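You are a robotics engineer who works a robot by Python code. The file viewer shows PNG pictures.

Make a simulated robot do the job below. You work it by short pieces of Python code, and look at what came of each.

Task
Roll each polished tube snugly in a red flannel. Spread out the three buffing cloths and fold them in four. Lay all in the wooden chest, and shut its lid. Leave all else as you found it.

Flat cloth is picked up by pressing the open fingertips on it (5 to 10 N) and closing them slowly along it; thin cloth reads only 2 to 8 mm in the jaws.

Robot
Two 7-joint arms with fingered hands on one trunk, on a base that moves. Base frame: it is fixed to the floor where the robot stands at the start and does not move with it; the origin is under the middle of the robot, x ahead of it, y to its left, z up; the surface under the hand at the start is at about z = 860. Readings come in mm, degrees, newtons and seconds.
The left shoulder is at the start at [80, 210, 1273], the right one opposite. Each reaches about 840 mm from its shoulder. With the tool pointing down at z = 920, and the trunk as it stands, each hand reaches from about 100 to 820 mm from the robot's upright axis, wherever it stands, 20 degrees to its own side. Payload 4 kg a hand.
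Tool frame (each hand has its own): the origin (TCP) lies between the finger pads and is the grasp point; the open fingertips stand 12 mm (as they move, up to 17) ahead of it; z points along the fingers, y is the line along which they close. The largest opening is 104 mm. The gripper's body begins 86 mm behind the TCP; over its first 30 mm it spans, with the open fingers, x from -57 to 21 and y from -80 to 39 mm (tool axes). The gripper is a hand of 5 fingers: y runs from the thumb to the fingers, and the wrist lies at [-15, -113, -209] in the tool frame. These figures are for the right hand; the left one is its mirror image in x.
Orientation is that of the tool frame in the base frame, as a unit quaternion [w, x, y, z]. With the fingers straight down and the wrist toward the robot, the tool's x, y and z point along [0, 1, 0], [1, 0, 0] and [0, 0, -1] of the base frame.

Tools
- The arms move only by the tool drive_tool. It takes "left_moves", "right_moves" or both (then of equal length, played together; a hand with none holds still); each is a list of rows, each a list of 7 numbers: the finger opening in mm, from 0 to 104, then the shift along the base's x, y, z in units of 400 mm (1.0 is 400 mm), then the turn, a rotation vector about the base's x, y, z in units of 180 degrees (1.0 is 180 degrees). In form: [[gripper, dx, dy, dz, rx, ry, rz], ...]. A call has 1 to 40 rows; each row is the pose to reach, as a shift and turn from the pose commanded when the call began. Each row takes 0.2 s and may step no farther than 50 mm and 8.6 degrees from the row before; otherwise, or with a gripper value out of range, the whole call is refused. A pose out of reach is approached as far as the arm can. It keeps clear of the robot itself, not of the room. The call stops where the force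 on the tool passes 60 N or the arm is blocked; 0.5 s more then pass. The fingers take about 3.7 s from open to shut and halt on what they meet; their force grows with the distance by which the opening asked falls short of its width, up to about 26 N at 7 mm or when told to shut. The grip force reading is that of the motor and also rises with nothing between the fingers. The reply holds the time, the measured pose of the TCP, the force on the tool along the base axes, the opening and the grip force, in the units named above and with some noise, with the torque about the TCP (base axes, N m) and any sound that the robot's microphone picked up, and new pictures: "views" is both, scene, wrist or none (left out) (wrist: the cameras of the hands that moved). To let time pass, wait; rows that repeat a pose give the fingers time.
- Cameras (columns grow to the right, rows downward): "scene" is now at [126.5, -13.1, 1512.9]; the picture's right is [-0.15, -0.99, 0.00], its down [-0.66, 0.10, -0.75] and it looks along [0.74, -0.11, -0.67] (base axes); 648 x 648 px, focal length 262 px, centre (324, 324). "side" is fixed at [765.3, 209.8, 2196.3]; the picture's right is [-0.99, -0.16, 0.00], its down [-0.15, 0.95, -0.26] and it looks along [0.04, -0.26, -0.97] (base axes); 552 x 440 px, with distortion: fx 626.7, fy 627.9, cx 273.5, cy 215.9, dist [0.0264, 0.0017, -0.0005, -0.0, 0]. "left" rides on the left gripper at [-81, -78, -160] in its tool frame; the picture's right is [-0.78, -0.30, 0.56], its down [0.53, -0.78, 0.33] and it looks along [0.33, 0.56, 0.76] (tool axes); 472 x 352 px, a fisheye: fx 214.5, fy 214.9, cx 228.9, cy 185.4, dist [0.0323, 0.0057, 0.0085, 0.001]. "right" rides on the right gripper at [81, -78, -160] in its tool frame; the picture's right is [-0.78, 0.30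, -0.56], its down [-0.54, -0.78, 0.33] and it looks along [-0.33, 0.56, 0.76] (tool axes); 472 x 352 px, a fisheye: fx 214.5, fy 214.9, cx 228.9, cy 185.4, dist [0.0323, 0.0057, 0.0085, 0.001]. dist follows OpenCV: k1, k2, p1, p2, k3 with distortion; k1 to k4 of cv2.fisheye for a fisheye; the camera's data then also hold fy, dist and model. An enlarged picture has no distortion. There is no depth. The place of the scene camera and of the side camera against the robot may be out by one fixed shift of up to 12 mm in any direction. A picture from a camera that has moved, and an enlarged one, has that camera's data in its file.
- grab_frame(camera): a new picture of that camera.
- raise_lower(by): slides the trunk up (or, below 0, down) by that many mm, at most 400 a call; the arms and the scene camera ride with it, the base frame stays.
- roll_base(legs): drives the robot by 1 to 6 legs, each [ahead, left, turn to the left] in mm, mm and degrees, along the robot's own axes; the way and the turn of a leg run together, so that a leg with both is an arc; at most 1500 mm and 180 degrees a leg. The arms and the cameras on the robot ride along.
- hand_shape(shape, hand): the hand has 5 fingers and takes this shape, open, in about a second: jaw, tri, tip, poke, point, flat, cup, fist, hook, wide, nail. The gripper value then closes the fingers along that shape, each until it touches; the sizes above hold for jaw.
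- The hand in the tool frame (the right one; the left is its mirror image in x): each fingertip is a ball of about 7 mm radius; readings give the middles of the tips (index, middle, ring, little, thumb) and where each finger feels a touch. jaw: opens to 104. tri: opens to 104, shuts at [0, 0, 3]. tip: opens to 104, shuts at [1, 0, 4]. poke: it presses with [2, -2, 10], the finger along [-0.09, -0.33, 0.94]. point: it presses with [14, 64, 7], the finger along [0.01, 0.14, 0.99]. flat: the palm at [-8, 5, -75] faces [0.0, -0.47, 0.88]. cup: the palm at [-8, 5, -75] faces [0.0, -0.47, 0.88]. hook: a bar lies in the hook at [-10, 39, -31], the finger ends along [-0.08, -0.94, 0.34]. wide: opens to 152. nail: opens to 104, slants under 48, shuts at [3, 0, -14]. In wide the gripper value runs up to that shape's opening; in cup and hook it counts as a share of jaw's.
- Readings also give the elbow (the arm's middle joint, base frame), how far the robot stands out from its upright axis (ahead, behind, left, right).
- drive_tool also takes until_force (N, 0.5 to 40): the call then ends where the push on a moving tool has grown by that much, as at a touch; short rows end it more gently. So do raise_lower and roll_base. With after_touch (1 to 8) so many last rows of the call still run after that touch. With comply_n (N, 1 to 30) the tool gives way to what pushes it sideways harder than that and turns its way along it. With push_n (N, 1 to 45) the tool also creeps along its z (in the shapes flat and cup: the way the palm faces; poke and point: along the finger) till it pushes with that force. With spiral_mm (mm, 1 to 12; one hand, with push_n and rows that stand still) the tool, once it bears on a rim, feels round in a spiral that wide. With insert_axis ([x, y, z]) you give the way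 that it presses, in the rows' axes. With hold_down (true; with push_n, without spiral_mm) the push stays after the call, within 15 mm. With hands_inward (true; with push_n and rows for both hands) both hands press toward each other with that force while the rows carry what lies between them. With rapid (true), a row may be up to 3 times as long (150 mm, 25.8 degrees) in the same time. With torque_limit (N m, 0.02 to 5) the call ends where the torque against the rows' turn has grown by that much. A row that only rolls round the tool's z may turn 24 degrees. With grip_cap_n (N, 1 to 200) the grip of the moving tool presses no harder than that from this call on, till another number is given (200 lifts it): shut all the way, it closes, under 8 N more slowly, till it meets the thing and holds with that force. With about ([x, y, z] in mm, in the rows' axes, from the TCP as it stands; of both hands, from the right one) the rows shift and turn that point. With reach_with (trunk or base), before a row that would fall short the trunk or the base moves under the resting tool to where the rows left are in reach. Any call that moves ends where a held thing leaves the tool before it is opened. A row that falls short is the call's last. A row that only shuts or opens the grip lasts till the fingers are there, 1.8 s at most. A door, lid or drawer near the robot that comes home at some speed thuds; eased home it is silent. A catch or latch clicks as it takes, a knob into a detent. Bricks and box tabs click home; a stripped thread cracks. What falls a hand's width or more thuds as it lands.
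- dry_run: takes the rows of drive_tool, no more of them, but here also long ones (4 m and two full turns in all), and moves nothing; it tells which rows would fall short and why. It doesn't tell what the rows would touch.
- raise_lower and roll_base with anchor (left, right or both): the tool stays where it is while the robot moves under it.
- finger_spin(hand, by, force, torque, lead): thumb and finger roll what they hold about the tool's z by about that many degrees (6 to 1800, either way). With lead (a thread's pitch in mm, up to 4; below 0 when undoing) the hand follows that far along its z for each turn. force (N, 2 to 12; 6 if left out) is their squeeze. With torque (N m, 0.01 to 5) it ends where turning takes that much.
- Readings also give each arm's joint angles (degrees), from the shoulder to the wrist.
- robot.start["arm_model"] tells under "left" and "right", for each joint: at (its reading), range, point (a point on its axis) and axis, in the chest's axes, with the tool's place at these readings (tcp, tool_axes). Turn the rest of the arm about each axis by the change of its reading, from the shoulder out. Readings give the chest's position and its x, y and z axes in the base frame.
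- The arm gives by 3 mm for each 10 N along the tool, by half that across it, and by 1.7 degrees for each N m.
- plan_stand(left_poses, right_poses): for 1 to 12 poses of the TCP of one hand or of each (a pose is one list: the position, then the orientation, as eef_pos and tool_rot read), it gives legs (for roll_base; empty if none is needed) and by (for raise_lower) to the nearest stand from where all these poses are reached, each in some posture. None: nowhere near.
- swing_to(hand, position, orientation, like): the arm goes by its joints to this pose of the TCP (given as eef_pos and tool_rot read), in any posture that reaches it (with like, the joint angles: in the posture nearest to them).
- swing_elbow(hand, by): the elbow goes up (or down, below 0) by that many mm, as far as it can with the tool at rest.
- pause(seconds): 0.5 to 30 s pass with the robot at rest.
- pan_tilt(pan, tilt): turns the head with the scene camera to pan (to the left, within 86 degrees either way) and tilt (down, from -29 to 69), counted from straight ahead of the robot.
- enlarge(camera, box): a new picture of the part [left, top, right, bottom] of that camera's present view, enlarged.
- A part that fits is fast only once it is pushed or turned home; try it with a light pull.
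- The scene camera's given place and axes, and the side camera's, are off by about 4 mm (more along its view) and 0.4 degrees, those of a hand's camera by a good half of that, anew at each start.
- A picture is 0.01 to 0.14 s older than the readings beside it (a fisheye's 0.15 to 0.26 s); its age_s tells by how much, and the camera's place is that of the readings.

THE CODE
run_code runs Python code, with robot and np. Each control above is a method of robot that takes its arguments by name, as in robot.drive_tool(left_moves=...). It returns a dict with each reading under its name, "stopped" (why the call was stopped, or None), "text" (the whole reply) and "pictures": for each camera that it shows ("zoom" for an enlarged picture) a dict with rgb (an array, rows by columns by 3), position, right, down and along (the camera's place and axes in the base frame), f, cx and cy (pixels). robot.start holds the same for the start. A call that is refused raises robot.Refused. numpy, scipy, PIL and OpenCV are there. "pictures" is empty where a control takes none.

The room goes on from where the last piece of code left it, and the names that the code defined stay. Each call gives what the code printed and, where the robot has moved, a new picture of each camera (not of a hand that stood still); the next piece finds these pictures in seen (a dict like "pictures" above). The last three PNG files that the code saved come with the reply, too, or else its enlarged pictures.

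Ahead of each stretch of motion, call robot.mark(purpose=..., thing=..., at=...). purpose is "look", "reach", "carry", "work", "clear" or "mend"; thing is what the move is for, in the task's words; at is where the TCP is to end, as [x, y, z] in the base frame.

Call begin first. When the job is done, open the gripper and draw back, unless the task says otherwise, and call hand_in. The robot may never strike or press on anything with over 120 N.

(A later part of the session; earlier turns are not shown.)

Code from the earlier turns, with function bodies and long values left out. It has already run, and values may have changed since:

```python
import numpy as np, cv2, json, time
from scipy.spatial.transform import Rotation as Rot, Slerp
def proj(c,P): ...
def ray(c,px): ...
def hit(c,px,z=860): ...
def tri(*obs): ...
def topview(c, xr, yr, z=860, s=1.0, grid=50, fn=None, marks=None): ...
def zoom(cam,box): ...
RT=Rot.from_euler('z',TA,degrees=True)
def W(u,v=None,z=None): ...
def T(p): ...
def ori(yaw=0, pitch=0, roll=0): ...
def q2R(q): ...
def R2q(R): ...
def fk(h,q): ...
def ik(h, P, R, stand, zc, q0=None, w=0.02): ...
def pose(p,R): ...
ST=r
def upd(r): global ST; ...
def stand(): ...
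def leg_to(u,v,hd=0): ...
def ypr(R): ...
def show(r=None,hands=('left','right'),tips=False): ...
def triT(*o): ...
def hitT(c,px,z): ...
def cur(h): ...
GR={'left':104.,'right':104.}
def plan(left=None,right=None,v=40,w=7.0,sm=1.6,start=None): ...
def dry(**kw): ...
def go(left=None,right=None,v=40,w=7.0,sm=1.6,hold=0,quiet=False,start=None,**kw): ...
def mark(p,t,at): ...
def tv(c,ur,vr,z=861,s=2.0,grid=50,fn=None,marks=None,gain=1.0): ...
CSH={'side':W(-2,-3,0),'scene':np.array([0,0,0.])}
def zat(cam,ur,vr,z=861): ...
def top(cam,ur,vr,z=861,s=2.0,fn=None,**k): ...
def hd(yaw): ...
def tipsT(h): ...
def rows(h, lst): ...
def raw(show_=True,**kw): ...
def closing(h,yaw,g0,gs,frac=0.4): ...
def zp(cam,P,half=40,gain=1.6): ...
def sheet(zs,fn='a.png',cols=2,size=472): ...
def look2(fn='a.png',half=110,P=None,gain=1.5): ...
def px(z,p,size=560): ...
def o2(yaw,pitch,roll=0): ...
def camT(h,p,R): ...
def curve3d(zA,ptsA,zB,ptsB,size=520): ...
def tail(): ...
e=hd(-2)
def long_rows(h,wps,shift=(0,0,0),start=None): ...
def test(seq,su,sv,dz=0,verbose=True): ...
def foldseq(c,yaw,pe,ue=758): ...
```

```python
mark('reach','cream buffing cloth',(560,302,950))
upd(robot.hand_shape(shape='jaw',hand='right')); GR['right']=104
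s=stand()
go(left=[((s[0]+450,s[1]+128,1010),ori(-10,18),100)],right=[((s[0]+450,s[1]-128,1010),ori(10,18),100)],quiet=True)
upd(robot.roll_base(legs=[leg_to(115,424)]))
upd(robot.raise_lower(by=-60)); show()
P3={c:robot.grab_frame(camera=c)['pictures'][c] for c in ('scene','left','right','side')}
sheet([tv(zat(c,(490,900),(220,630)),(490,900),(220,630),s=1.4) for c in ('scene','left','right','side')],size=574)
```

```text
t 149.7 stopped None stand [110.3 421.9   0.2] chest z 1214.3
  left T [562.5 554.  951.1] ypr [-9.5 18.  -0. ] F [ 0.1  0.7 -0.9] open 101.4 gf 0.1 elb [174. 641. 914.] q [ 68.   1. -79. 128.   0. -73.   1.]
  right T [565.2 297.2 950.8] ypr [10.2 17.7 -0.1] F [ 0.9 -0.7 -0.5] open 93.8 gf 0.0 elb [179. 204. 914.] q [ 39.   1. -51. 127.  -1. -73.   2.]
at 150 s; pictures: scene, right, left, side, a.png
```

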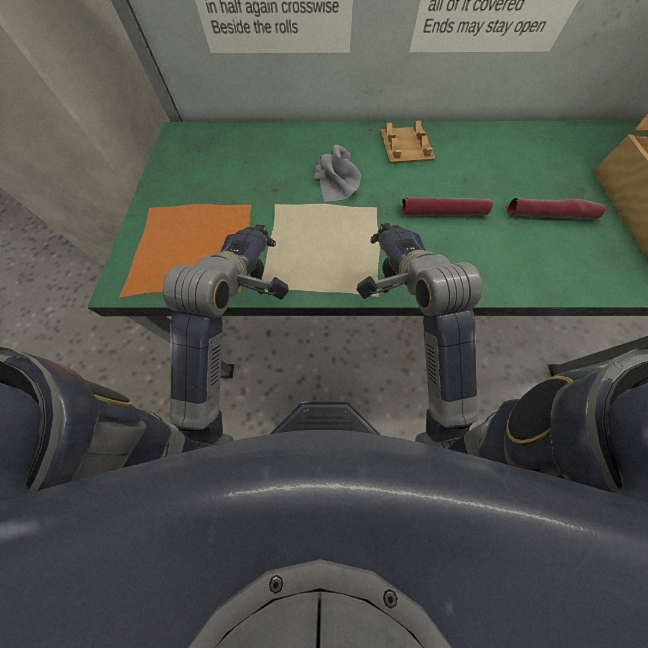

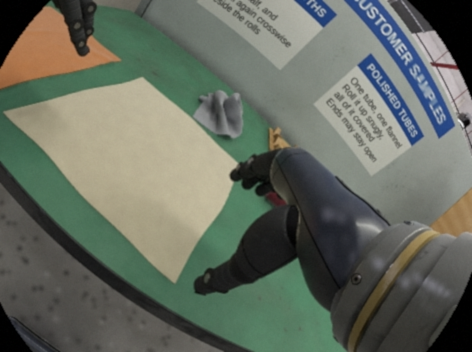

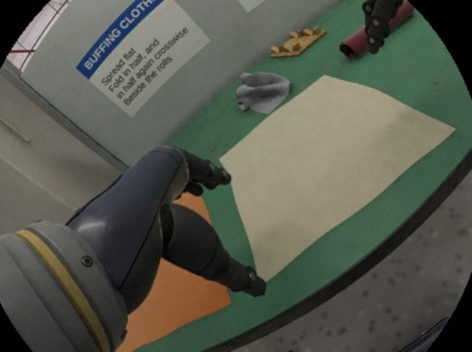

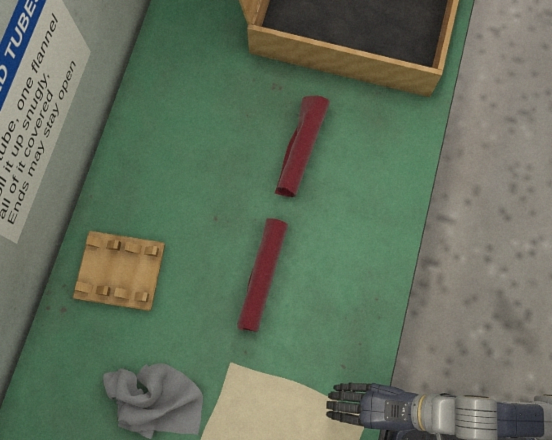

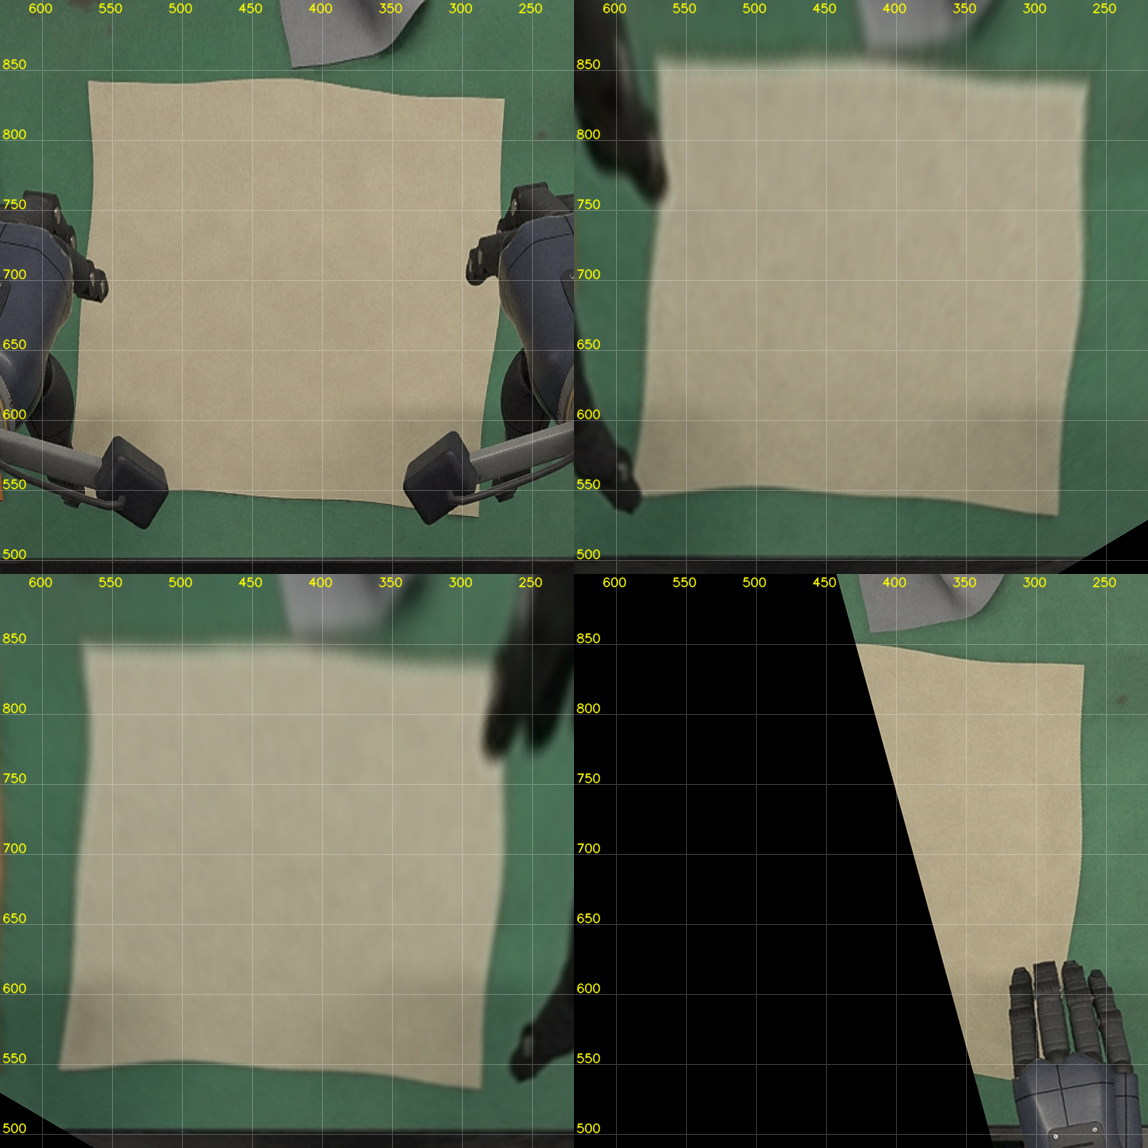

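```python
CSH['scene']=W(-1.5,0,7)
print(ST['left_fingertips'],ST['right_fingertips'])
mark('reach','cream buffing cloth',(529,317,848))
kw=dict(left=[((545,555,900),ori(-10,25),100,20),((540,555,858),None,None,12)],right=[((533,317,900),ori(10,25),100,20),((528,317,858),None,None,12)])
go(**kw); print(tipsT('left'),tipsT('right'))
```

```text
[[-6.2, 51.8, 4.5], [10.6, 56.4, 3.4], [27.5, 58.5, 0.0], [42.6, 56.7, -17.3], [-0.1, -57.7, 1.8]] [[6.0, 55.8, 3.1], [-11.1, 56.8, 4.4], [-28.3, 56.6, 0.2], [-42.8, 54.5, -19.0], [-0.6, -57.8, 1.8]]
t 153.0 stopped None stand [110.3 421.9   0.2] chest z 1214.4
  left T [540.  554.9 857.4] ypr [-10.1  24.9  -0.2] F [-0.6 -2.8 -2.5] open 101.4 gf 0.1 elb [ 59. 565. 953.] q [ 30. -26. -27. 119.  14. -37. -29.]
  right T [527.4 317.  856.6] ypr [10.2 24.8 -0. ] F [-0.4  1.   0.6] open 93.8 gf 0.0 elb [ 43. 276. 962.] q [ 27. -29. -30. 120.   3. -33. -20.]
  | left joints allow a turn about the tool's z of: [300.0, 0.0]
  | right joints allow a turn about the tool's z of: [0.0, -310.0]
[[587.  540.3 875.2]
 [593.6 556.1 878.1]
 [597.  572.7 882. ]
 [590.9 589.2 896.9]
 [489.2 563.8 831.4]] [[577.5 332.1 877.2]
 [581.9 315.5 876.5]
 [583.  298.3 880.2]
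 [575.8 282.2 896.7]
 [476.6 307.2 830.7]]
at 153 s; pictures: scene, right, left, side
```

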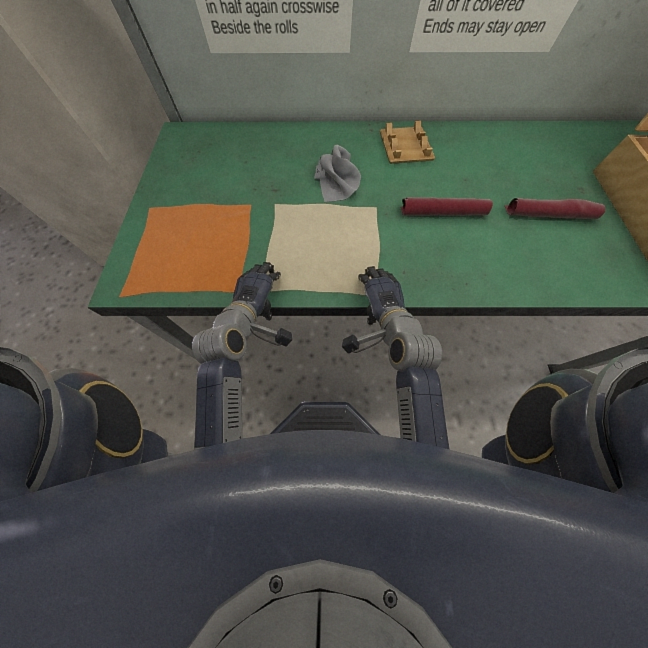

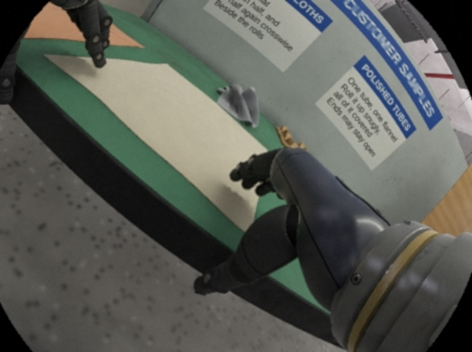

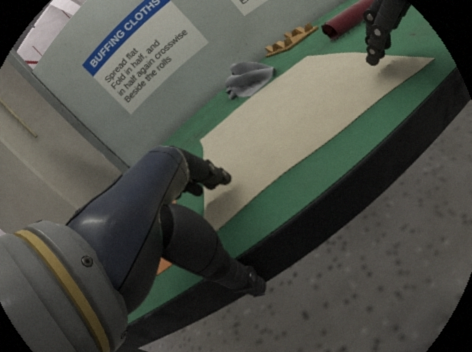

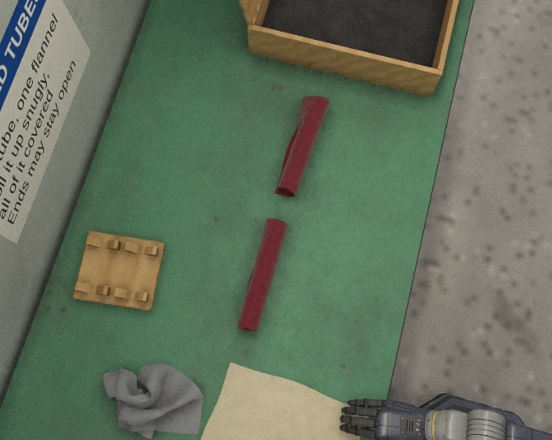

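```python
mark('work','slide the cream cloth over the bench edge',(465,317,847))
go(left=[((539,555,847.5),None,None,4)],right=[((527,317,847),None,None,4)],hold=1); print(tipsT('left')[:2],tipsT('right')[:2])
if min(ST['left_contact_force'][2],ST['right_contact_force'][2])>1:
    raw(left_moves=rows('left',[(100,(-75*f,0,0)) for f in (0.05,0.15,0.3,0.45,0.6,0.75,0.88,0.96,1)]),right_moves=rows('right',[(100,(-63*f,0,0)) for f in (0.05,0.15,0.3,0.45,0.6,0.75,0.88,0.96,1)]))
    print(tipsT('left')[:2],tipsT('right')[:2])
zs_=top('scene',(440,860),(230,630),s=2); sheet([zp('left',(490,500,860),120),zp('right',(490,370,860),120)],size=560)
```

```text
t 154.7 stopped None stand [110.3 421.8   0.2] chest z 1214.4
  left T [539.2 554.9 847.4] ypr [-10.1  24.9  -0.2] F [-0.9 -1.1 -1.5] open 101.8 gf 0.1 elb [ 57. 566. 954.] q [ 29. -26. -26. 117.  15. -35. -30.]
  right T [526.8 317.2 847.7] ypr [10.2 24.8 -0. ] F [ 0.6  0.1 -0.5] open 93.8 gf 0.1 elb [ 42. 275. 962.] q [ 26. -30. -30. 118.   4. -32. -20.]
  | left joints allow a turn about the tool's z of: [300.0, 0.0]
  | right joints allow a turn about the tool's z of: [0.0, -130.0]
[[591.  539.6 868.8]
 [594.7 555.8 868.3]] [[576.8 332.3 868.3]
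 [581.3 315.8 867.6]]
at 155 s; pictures: scene, right, left, side, scene_top.png, a.png
```

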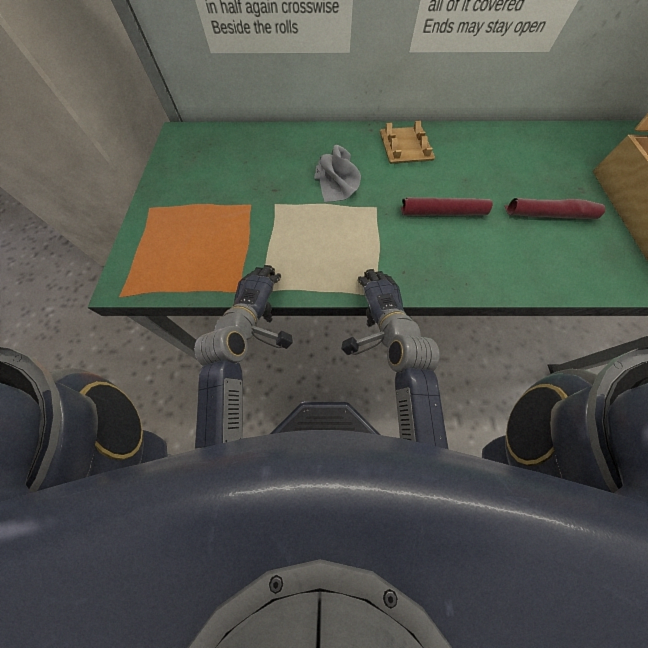

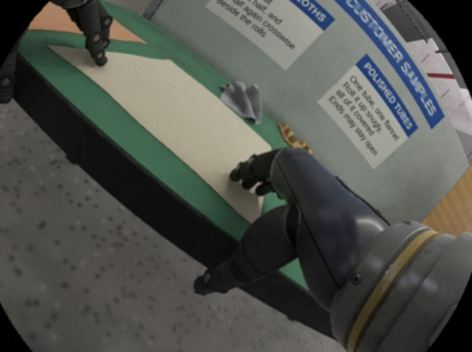

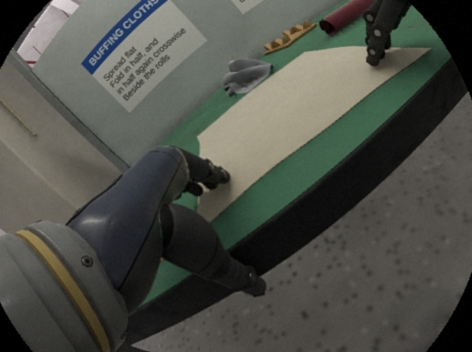

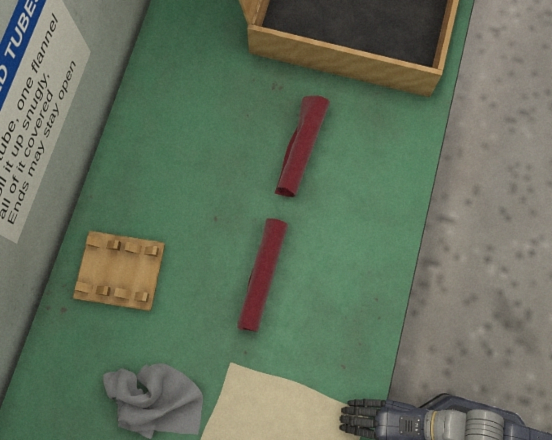

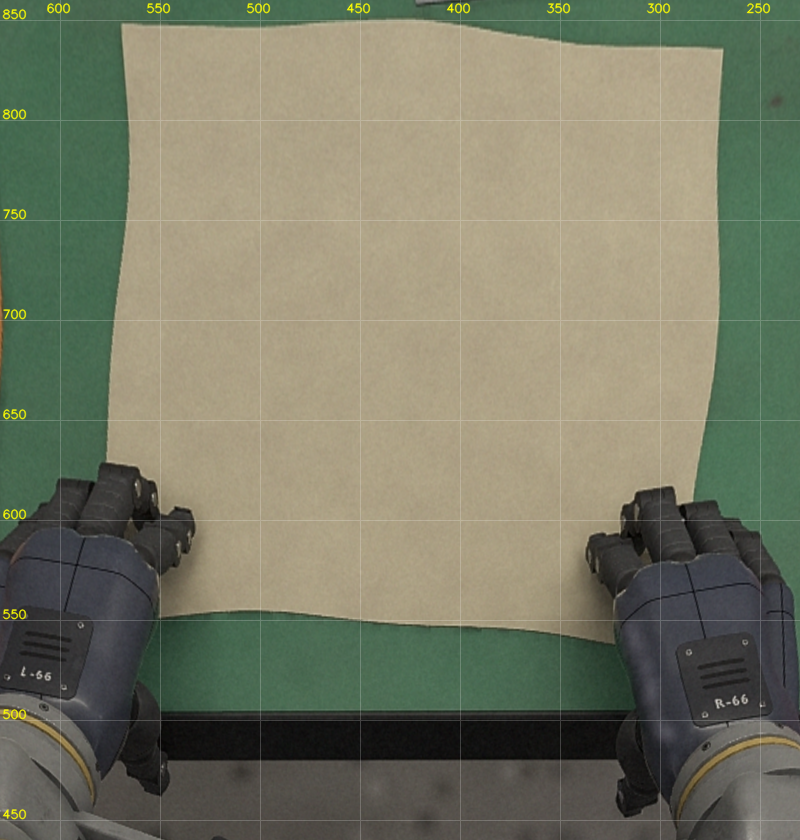

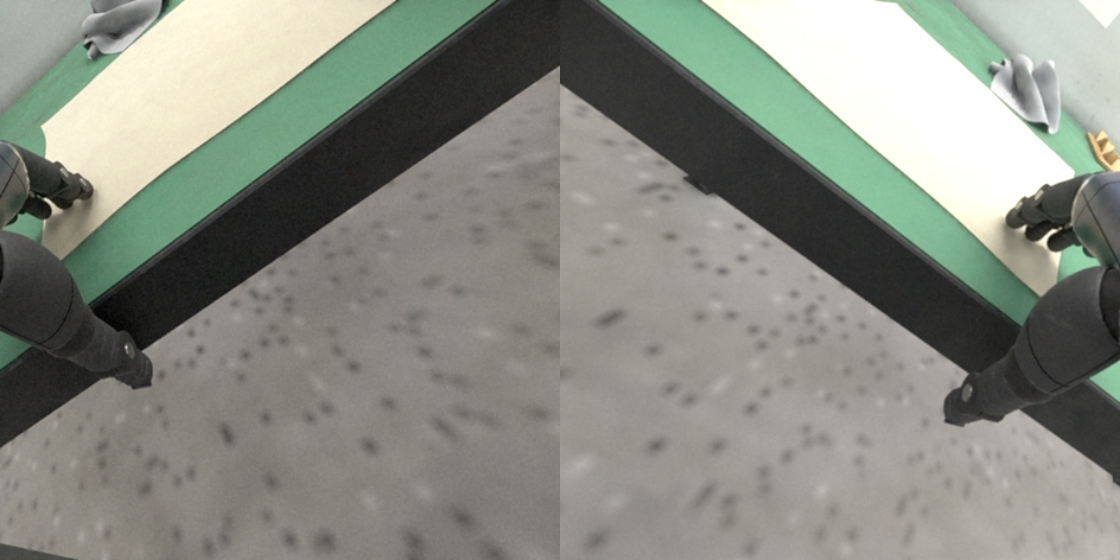

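```python
fs=(0,0,0.05,0.15,0.3,0.45,0.6,0.75,0.88,0.96,1)
raw(left_moves=rows('left',[(100,(-76*f,0,-3 if i else -1.5)) for i,f in enumerate(fs)]),right_moves=rows('right',[(100,(-63*f,0,-3 if i else -1.5)) for i,f in enumerate(fs)]))
print(tipsT('left')[:2],tipsT('right')[:2])
zs_=top('scene',(440,860),(230,630),s=2); sheet([zp('left',(490,500,860),120,1.1),zp('right',(490,370,860),120,1.1)],size=560)
```

```text
t 159.9 stopped None stand [110.3 421.8   0.2] chest z 1214.5
  left T [463.4 554.6 848. ] ypr [-10.1  25.5  -0.2] F [-0.  -0.9  5. ] open 99.5 gf 0.0 elb [ -22.  575. 1011.] q [ 16. -44. -14. 124.  25. -24. -39.]
  right T [463.5 316.5 846. ] ypr [10.2 25.4 -0.1] F [ 0.7 -0.4  1.6] open 94.3 gf 0.1 elb [ -22.  265. 1011.] q [ 16. -44. -20. 123.   8. -21. -25.]
  | left joints allow a turn about the tool's z of: [110.0, 0.0]
  | right joints allow a turn about the tool's z of: [0.0, -120.0]
[[511.4 540.7 867.5]
 [515.5 557.4 867.8]] [[514.7 332.  867.4]
 [517.8 315.  866.4]]
at 160 s; pictures: scene, right, left, side, scene_top.png, a.png
```

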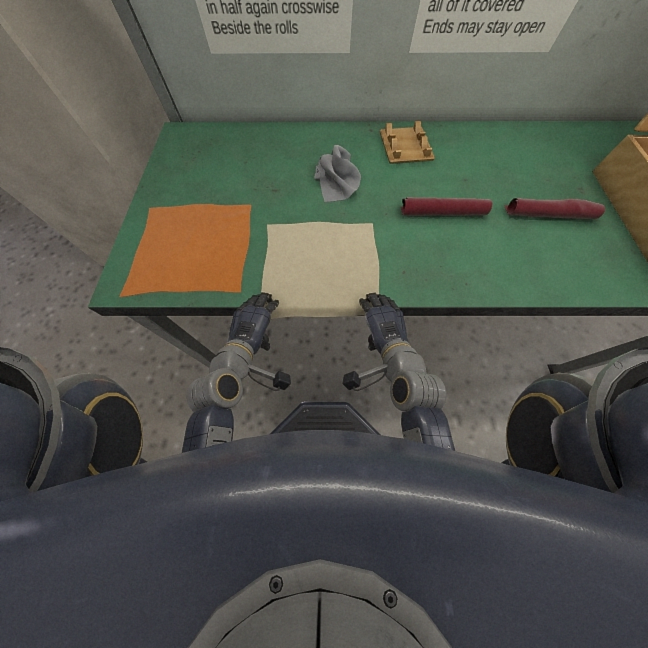

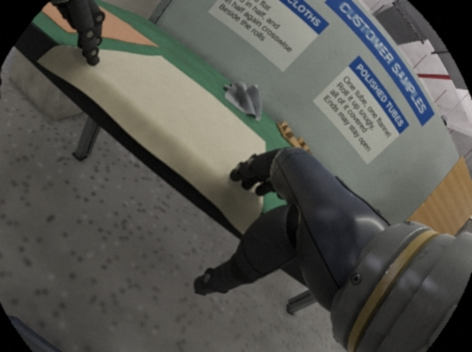

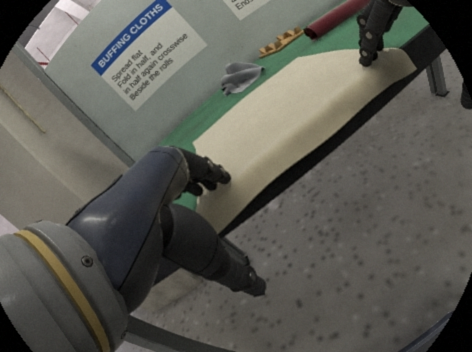

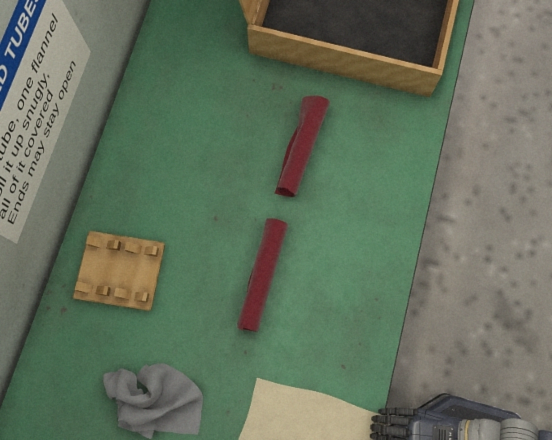

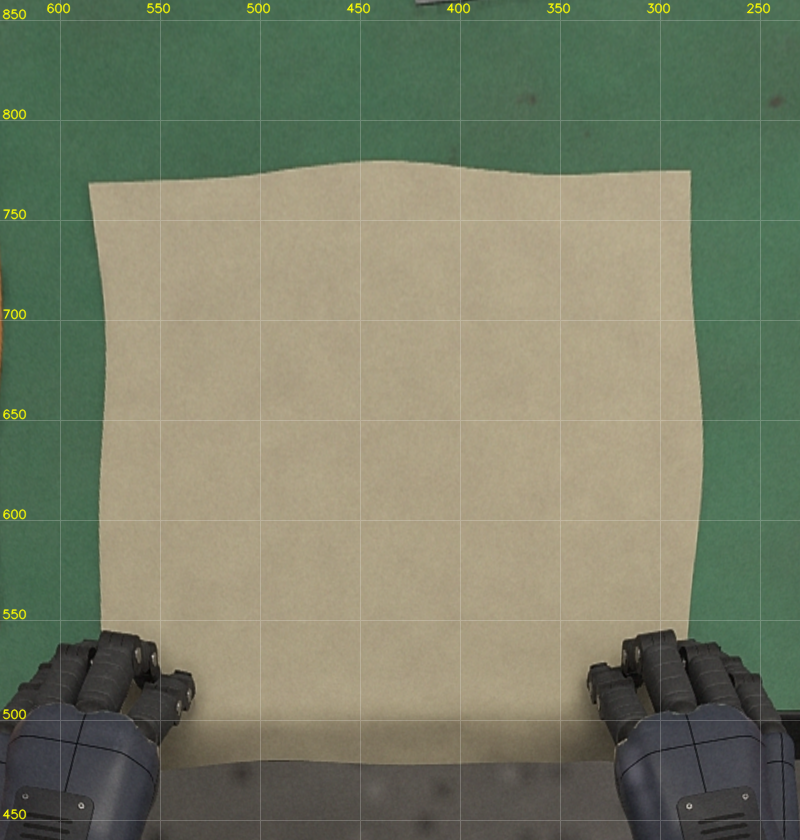

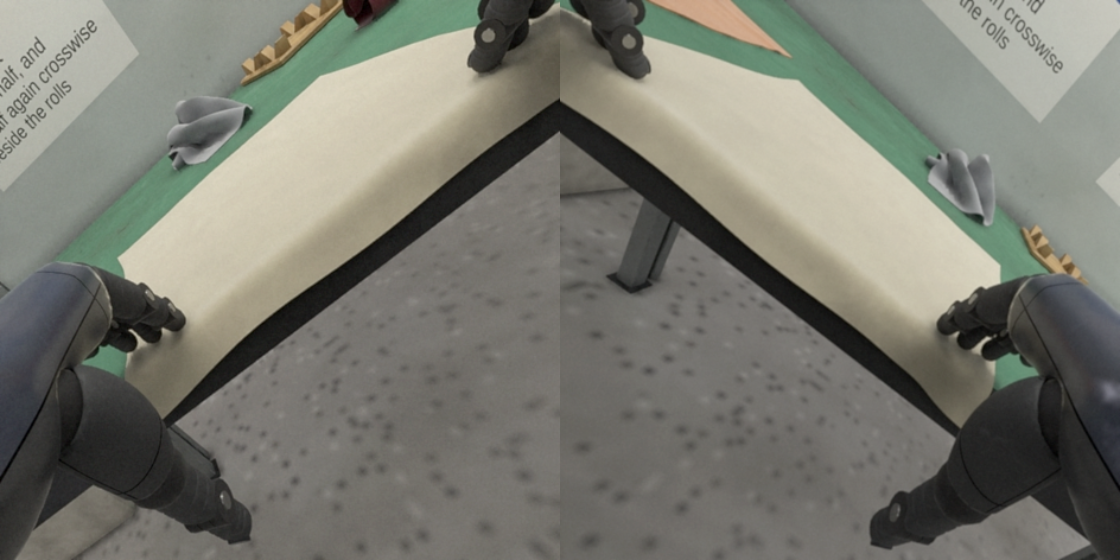

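```python
def edge_from_scene(cam,pxs,uproj,zs_=None,zplane=861):
    # the edge lies in the plane through the scene camera and the line u=uproj at z=zplane
    cs=T(zs_['position']); out=[]
    for q in pxs:
        o=T(cam['position']); d=T(ray(cam,q)); n=np.array([cs[2]-zplane,0,uproj-cs[0]]); t=((cs-o)@n)/(d@n); out.append((o+t*d).round(1))
    return np.array(out)
zA=zp('left',(490,500,860),120,1.1); zB=zp('right',(490,370,860),120,1.1); k=zA['rgb'].shape[0]/560
print(edge_from_scene(zA,np.array([(170,415),(250,332),(350,255),(450,172),(540,110)])*k,478,zs_))
print(edge_from_scene(zB,np.array([(5,103),(100,165),(200,250),(300,325),(385,410),(400,428)])*k,478,zs_))
print(edge_from_scene(seen['left'],[(417,69)],476,zs_),edge_from_scene(seen['right'],[(37,60)],473,zs_))
```

```text
[[493.8 579.  828.2]
 [485.4 507.5 845.6]
 [485.9 442.5 844.6]
 [484.4 384.4 847.8]
 [487.1 335.9 842.2]]
[[488.8 541.3 838.5]
 [484.7 490.2 847.1]
 [486.5 433.1 843.4]
 [484.9 369.9 846.6]
 [491.7 298.5 832.5]
 [494.4 281.7 826.9]]
[[491.2 274.7 829.2]] [[485.5 599.  834.6]]
at 162 s; pictures: 396_zoom.png, 398_zoom.png
```

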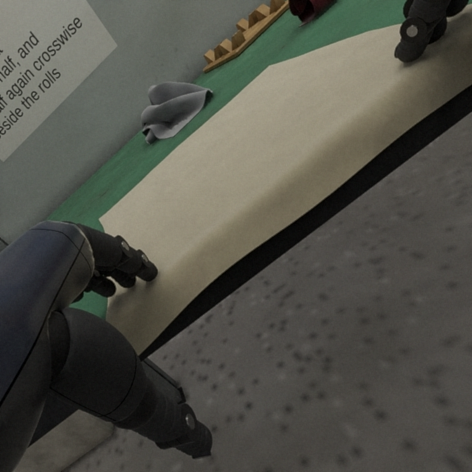

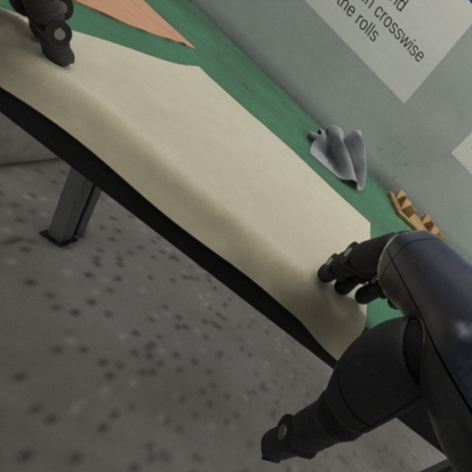

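```python
def tcp_for_thumb(th,R,g):
    return np.array(th,float)-T(R.apply([0,-(g/2+7.5),2.6]))
def scoop(v,yaw,pit=35,ue=503,ztop=872):
    R=ori(yaw,pit); sp=np.sin(np.radians(pit)); out=[]
    for du,z in ((-22,819),(-9,820),(-9,832),(-13,843),(-17,852),(-16,858)):
        g=float(np.clip((ztop-z)/sp-14,14,100)); out.append((tcp_for_thumb((ue+du,v,z),R,g),R,g,7))
    return out
sl,sr=scoop(550,-15),scoop(320,15)
for w_ in sr: print(w_[0].round(1),round(w_[2]))
seq={h:[(w_[0],w_[1]) for w_ in s_]+foldseq(435,10,-30)[h][4:] for h,s_ in (('left',sl),('right',sr))}
test(seq,*stand()[:2])
dry(left=sl,right=sr)
```

```text
[516.5 329.5 847.9] 78
[528.8 329.3 848.4] 77
[520.5 327.1 854.4] 56
[509.  325.1 859.9] 37
[498.7 323.4 864.4] 21
[497.  322.7 868.4] 14
110.27470147918888 421.8484801604431 0 every row is in reach
22 rows: every row is in reach
left fingertips at the last pose, as now bent (base frame): [[593.0, 468.0, 890.0], [603.0, 483.0, 895.0], [609.0, 499.0, 898.0], [603.0, 517.0, 912.0], [510.0, 507.0, 830.0]]
right fingertips at the last pose, as now bent (base frame): [[577.0, 280.0, 897.0], [580.0, 263.0, 896.0], [581.0, 246.0, 899.0], [571.0, 229.0, 914.0], [484.0, 260.0, 832.0]]
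at 162 s; pictures: scene, side
```

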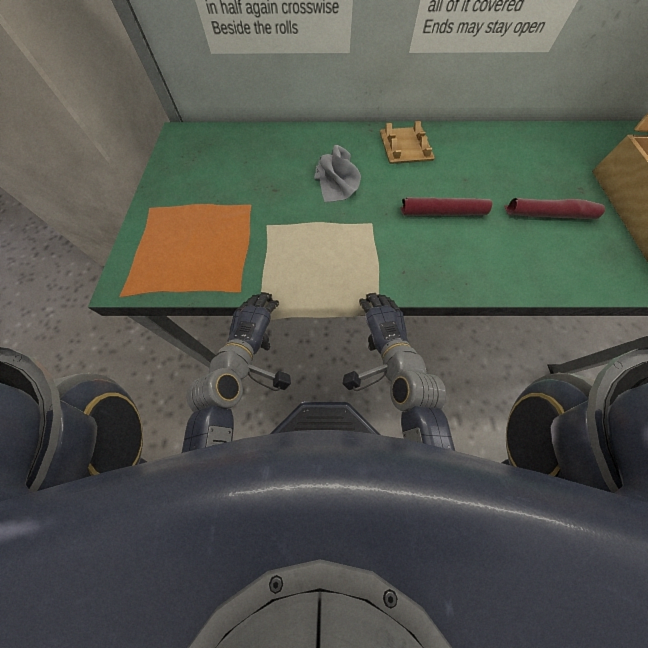

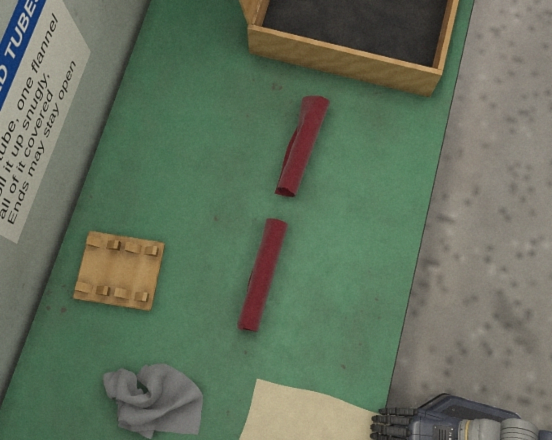

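```python
def scoop(v,yaw,path,pit=37,ue=503,ztop=872.5):
    R=ori(yaw,pit); sp=np.sin(np.radians(pit)); out=[]
    for du,z in path:
        g=float(np.clip((ztop-z)/sp-14,18,100)); out.append((tcp_for_thumb((ue+du,v,z),R,g),R,g,9))
    return out
path1=((-30,811),(-9,812),(-9,825),(-18,837),(-23,847))
mark('reach','hanging edge of the cream cloth',(495,322,862))
pl,pr=cur('left')[0],cur('right')[0]
kw=dict(left=[(pl+[2,0,11],None,None,8)]+scoop(548,-15,path1),right=[(pr+[2,0,11],None,None,8)]+scoop(324,15,path1))
dry(**kw); go(**kw,sm=1.0); print(tipsT('left')[[0,1,4]],tipsT('right')[[0,1,4]])
pl,pr=cur('left')[0],cur('right')[0]
sheet([zp('left',pl,60,1.1),zp('right',pr,60,1.1),zp('right',pl,40,1.1),zp('left',pr,40,1.1)])
```

```text
21 rows: every row is in reach
left fingertips at the last pose, as now bent (base frame): [[590.0, 465.0, 885.0], [600.0, 480.0, 890.0], [605.0, 496.0, 893.0], [599.0, 514.0, 906.0], [509.0, 503.0, 822.0]]
right fingertips at the last pose, as now bent (base frame): [[575.0, 285.0, 892.0], [578.0, 269.0, 892.0], [578.0, 251.0, 895.0], [568.0, 235.0, 909.0], [484.0, 266.0, 824.0]]
t 167.1 stopped None stand [110.3 421.9   0.2] chest z 1214.4
  left T [494.1 544.2 859. ] ypr [-14.9  36.4   0.4] F [-1.  -1.3 -2.2] open 39.6 gf 0.1 elb [ -7. 655. 990.] q [ -7. -38.  -2. 118.  41. -10. -44.]
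  right T [495.8 328.1 861.1] ypr [14.6 36.5  0.2] F [ 0.4 -1.  -0.2] open 28.9 gf 0.1 elb [ -4. 203. 987.] q [ -1. -37. -11. 118.  18.  -8. -25.]
  | left joints allow a turn about the tool's z of: [120.0, -10.0]
  | right joints allow a turn about the tool's z of: [10.0, -110.0]
[[510.7 533.4 868.3]
 [516.1 549.2 868.5]
 [468.4 551.5 835.7]] [[510.4 338.4 870.1]
 [517.4 322.6 869.7]
 [481.  324.5 846. ]]
at 167 s; pictures: scene, right, left, side, a.png
```

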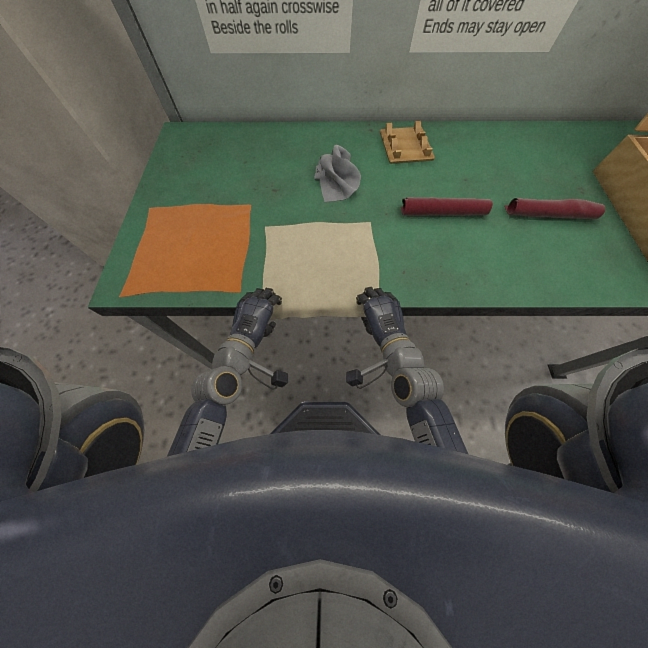

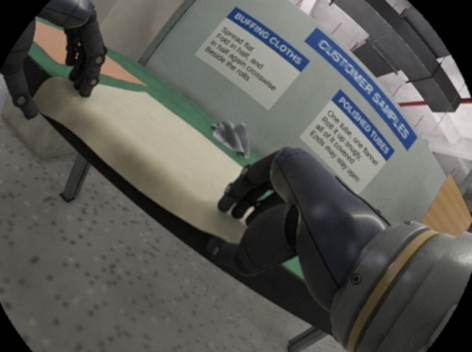

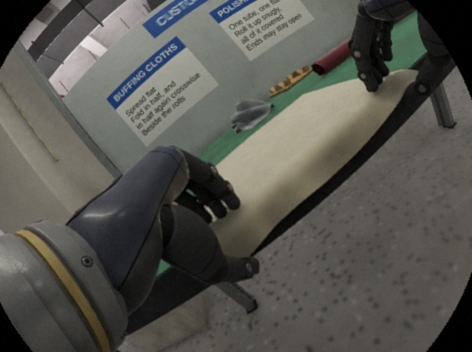

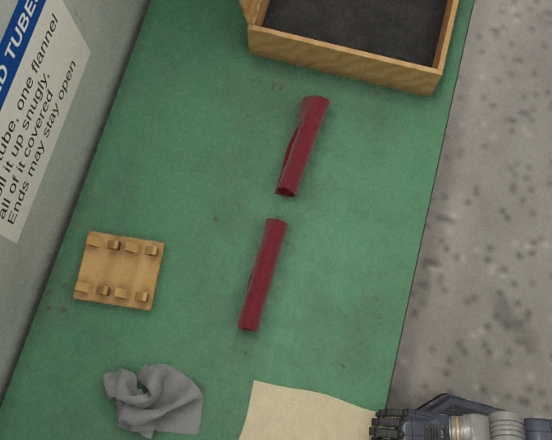

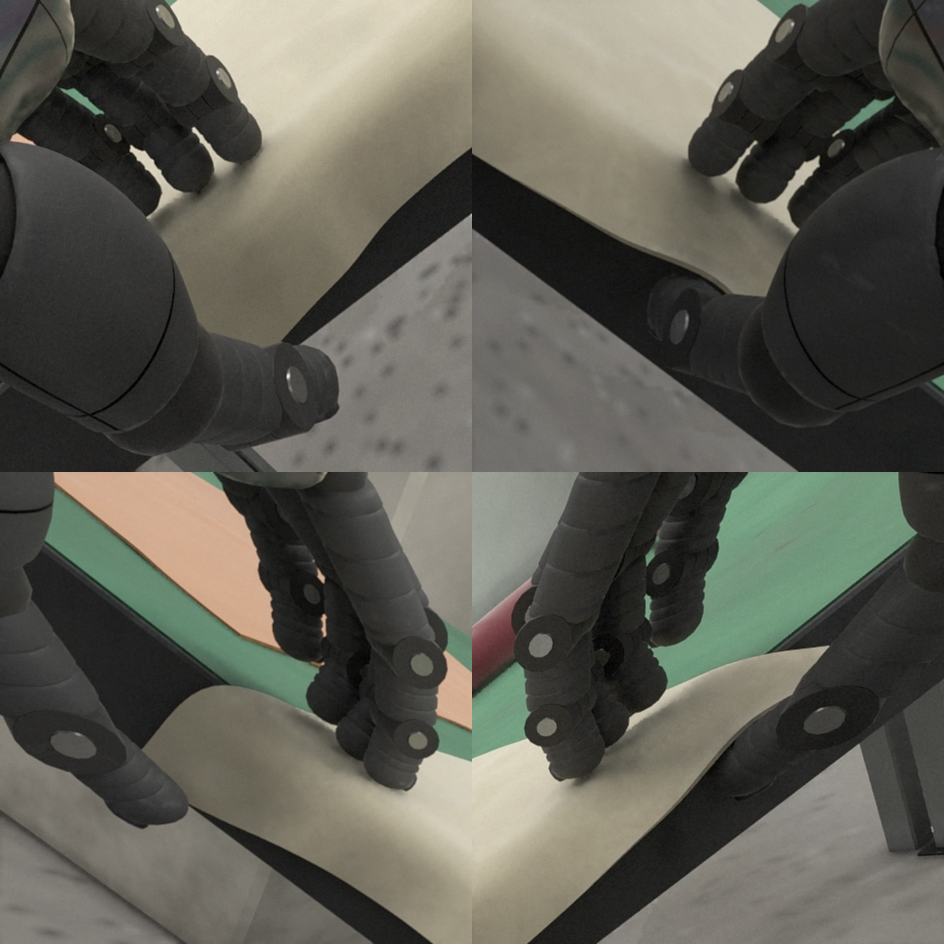

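```python
print(ST['left_fingertips'],ST['right_fingertips'])
zs_=top('scene',(440,800),(250,630),s=2,grid=20)
zB=zp('right',(490,540,850),50,1.3); zA=zp('left',(490,520,850),80,1.3); sheet([zA,zB],size=560)
```

```text
[[-6.1, 20.7, 3.7], [10.5, 21.7, 4.3], [27.1, 22.5, 0.0], [41.7, 23.9, -11.4], [0.3, -35.3, 2.9]] [[6.3, 18.8, 2.8], [-10.7, 20.8, 4.7], [-27.6, 19.1, 0.3], [-42.2, 21.8, -12.1], [0.2, -21.2, 3.1]]
at 168 s; pictures: scene_top.png, a.png
```

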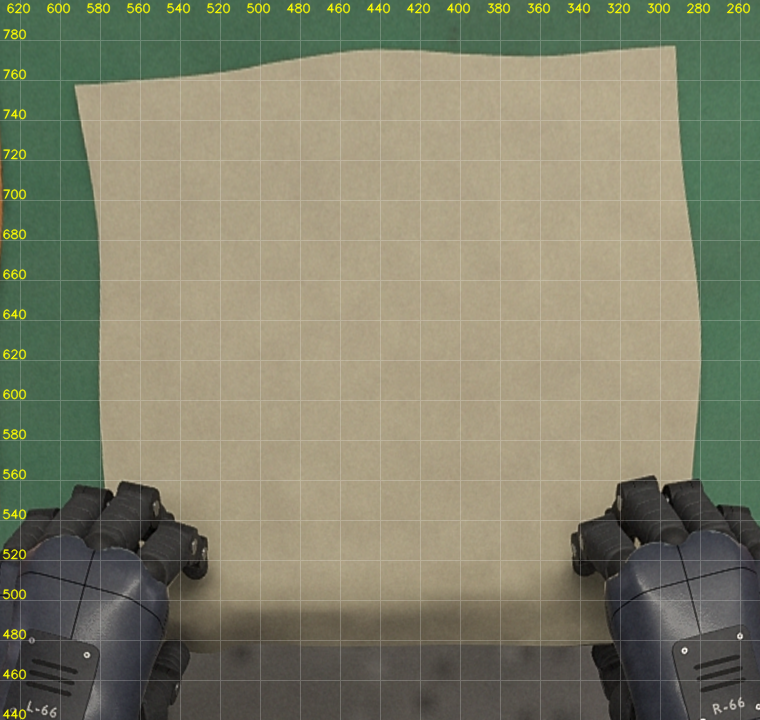

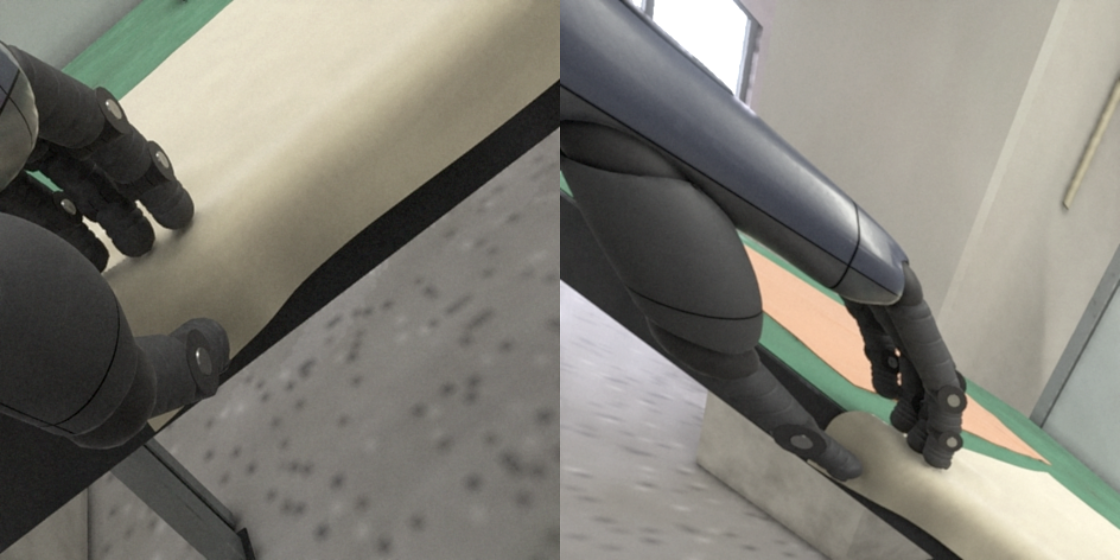

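```python
k=zA['rgb'].shape[0]/560
print(edge_from_scene(zA,np.array([(155,430),(230,378),(290,295),(350,240),(450,170),(550,92)])*k,477,zs_))
print(edge_from_scene(zB,np.array([(285,483),(330,520),(400,555)])*k,477,zs_))
print('table face bottom',[ (lambda o,d:(o+d*(503-o[0])/d[0]).round())(T(zA['position']),T(ray(zA,np.array(q)*k))) for q in [(300,325),(500,180)]])
CMD={}
def sync(*hs):
    for h in hs or ('left','right'): CMD[h]=cur(h)
def _track(r,m,kw):
    for k_ in m:
        h=k_[:-6]; row=np.array(m[k_][-1]); GR[h]=row[0]
        if r['stopped'] or any(x in kw for x in ('push_n','comply_n','about','reach_with')): sync(h)
        else:
            p,R=CMD[h]; CMD[h]=(p+T(row[1:4]*400),Rot.from_rotvec(row[4:]*np.pi)*R)
            if abs(r[h+'_contact_force'][2])<2.0 and np.linalg.norm(CMD[h][0]-cur(h)[0])>6: print('resync',h); sync(h)
def dry(**kw):
    m=plan(start=CMD,**kw); print(len(next(iter(m.values()))),'rows:',' / '.join(l for l in robot.dry_run(**m)['text'].split('\n') if 'fingertips' not in l))
def go(left=None,right=None,v=40,w=7.0,sm=1.6,hold=0,quiet=False,**kw):
    m=plan(left,right,v,w,sm,CMD)
    for k_ in m: m[k_]+= [m[k_][-1]]*hold
    r=upd(robot.drive_tool(**m,**kw)); _track(r,m,kw)
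    if not quiet or r['stopped']: show(hands=[k_[:-6] for k_ in m])
    return r
def raw(show_=True,**kw):
    r=upd(robot.drive_tool(**kw)); m={k_:kw[k_] for k_ in ('left_moves','right_moves') if k_ in kw}; _track(r,m,kw)
    if show_: show(hands=[k_[:-6] for k_ in m])
    return r
sync()
```

```text
[[497.1 582.8 819. ]
 [498.3 553.1 816.5]
 [490.9 520.  832. ]
 [489.3 495.8 835.3]
 [490.7 460.3 832.4]
 [490.6 424.8 832.5]]
[[494.6 558.2 824.2]
 [496.  526.4 821.3]
 [488.8 473.6 836.4]]
table face bottom [array([503., 525., 813.]), array([503., 446., 810.])]
at 168 s; pictures: none, as the robot has not moved
```

```python
def tcp_for_finger(ft,R,g):
    # ft: centre of the middle fingertip in u,z; v is that of the TCP line
    o=T(R.apply([0,g/2+7,3.8])); return np.array(ft,float)-o
Rl,Rr=ori(-15,37),ori(15,37)
mark('mend','hanging edge of the cream cloth',(500,548,846))
kw=dict(left=[(tcp_for_finger((514,540,874),Rl,40),Rl,40,6),(tcp_for_finger((514,540,873),Rl,72),Rl,72,8),(tcp_for_finger((514,540,865.5),Rl,72),Rl,72,4),(tcp_for_finger((532,540,865.5),Rl,72),Rl,72,5)],
        right=[(tcp_for_thumb((488,324,853),Rr,22),Rr,22,5),((491,326,869),Rr,0,4),(None,None,0),(None,None,0)])
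go(**kw,sm=1.0); print(tipsT('left')[[0,1,4]],ST['right_fingertips'])
zs_=top('scene',(440,800),(250,630),s=2,grid=20); zA=zp('left',(490,520,850),80,1.3); sheet([zA,zp('right',cur('right')[0],50,1.3)],size=560)
```

```text
t 172.0 stopped None stand [110.3 421.8   0.2] chest z 1214.4
  left T [496.8 549.1 844.2] ypr [-14.9  37.5  -0.2] F [-1.8 -0.5  1.2] open 71.5 gf 0.1 elb [  1. 684. 988.] q [-16. -37.   4. 114.  45.  -4. -43.]
  right T [491.2 327.  868.3] ypr [15.1 37.1  0.1] F [ 0.4 -0.5 -2.2] open 5.7 gf 18.1 elb [ -8. 197. 991.] q [ -3. -38. -10. 119.  18.  -8. -25.]
  | left joints allow a turn about the tool's z of: [50.0, -20.0]
  | right joints allow a turn about the tool's z of: [10.0, -110.0]
[[530.7 534.1 867.2]
 [536.2 549.7 867.9]
 [464.1 558.1 815.4]] [[6.2, 9.6, 3.7], [-11.0, 7.8, 2.6], [-27.2, 5.3, 1.8], [-43.0, 7.3, -11.8], [-0.8, -1.0, 0.0]]
at 172 s; pictures: scene, right, left, side, scene_top.png, a.png
```

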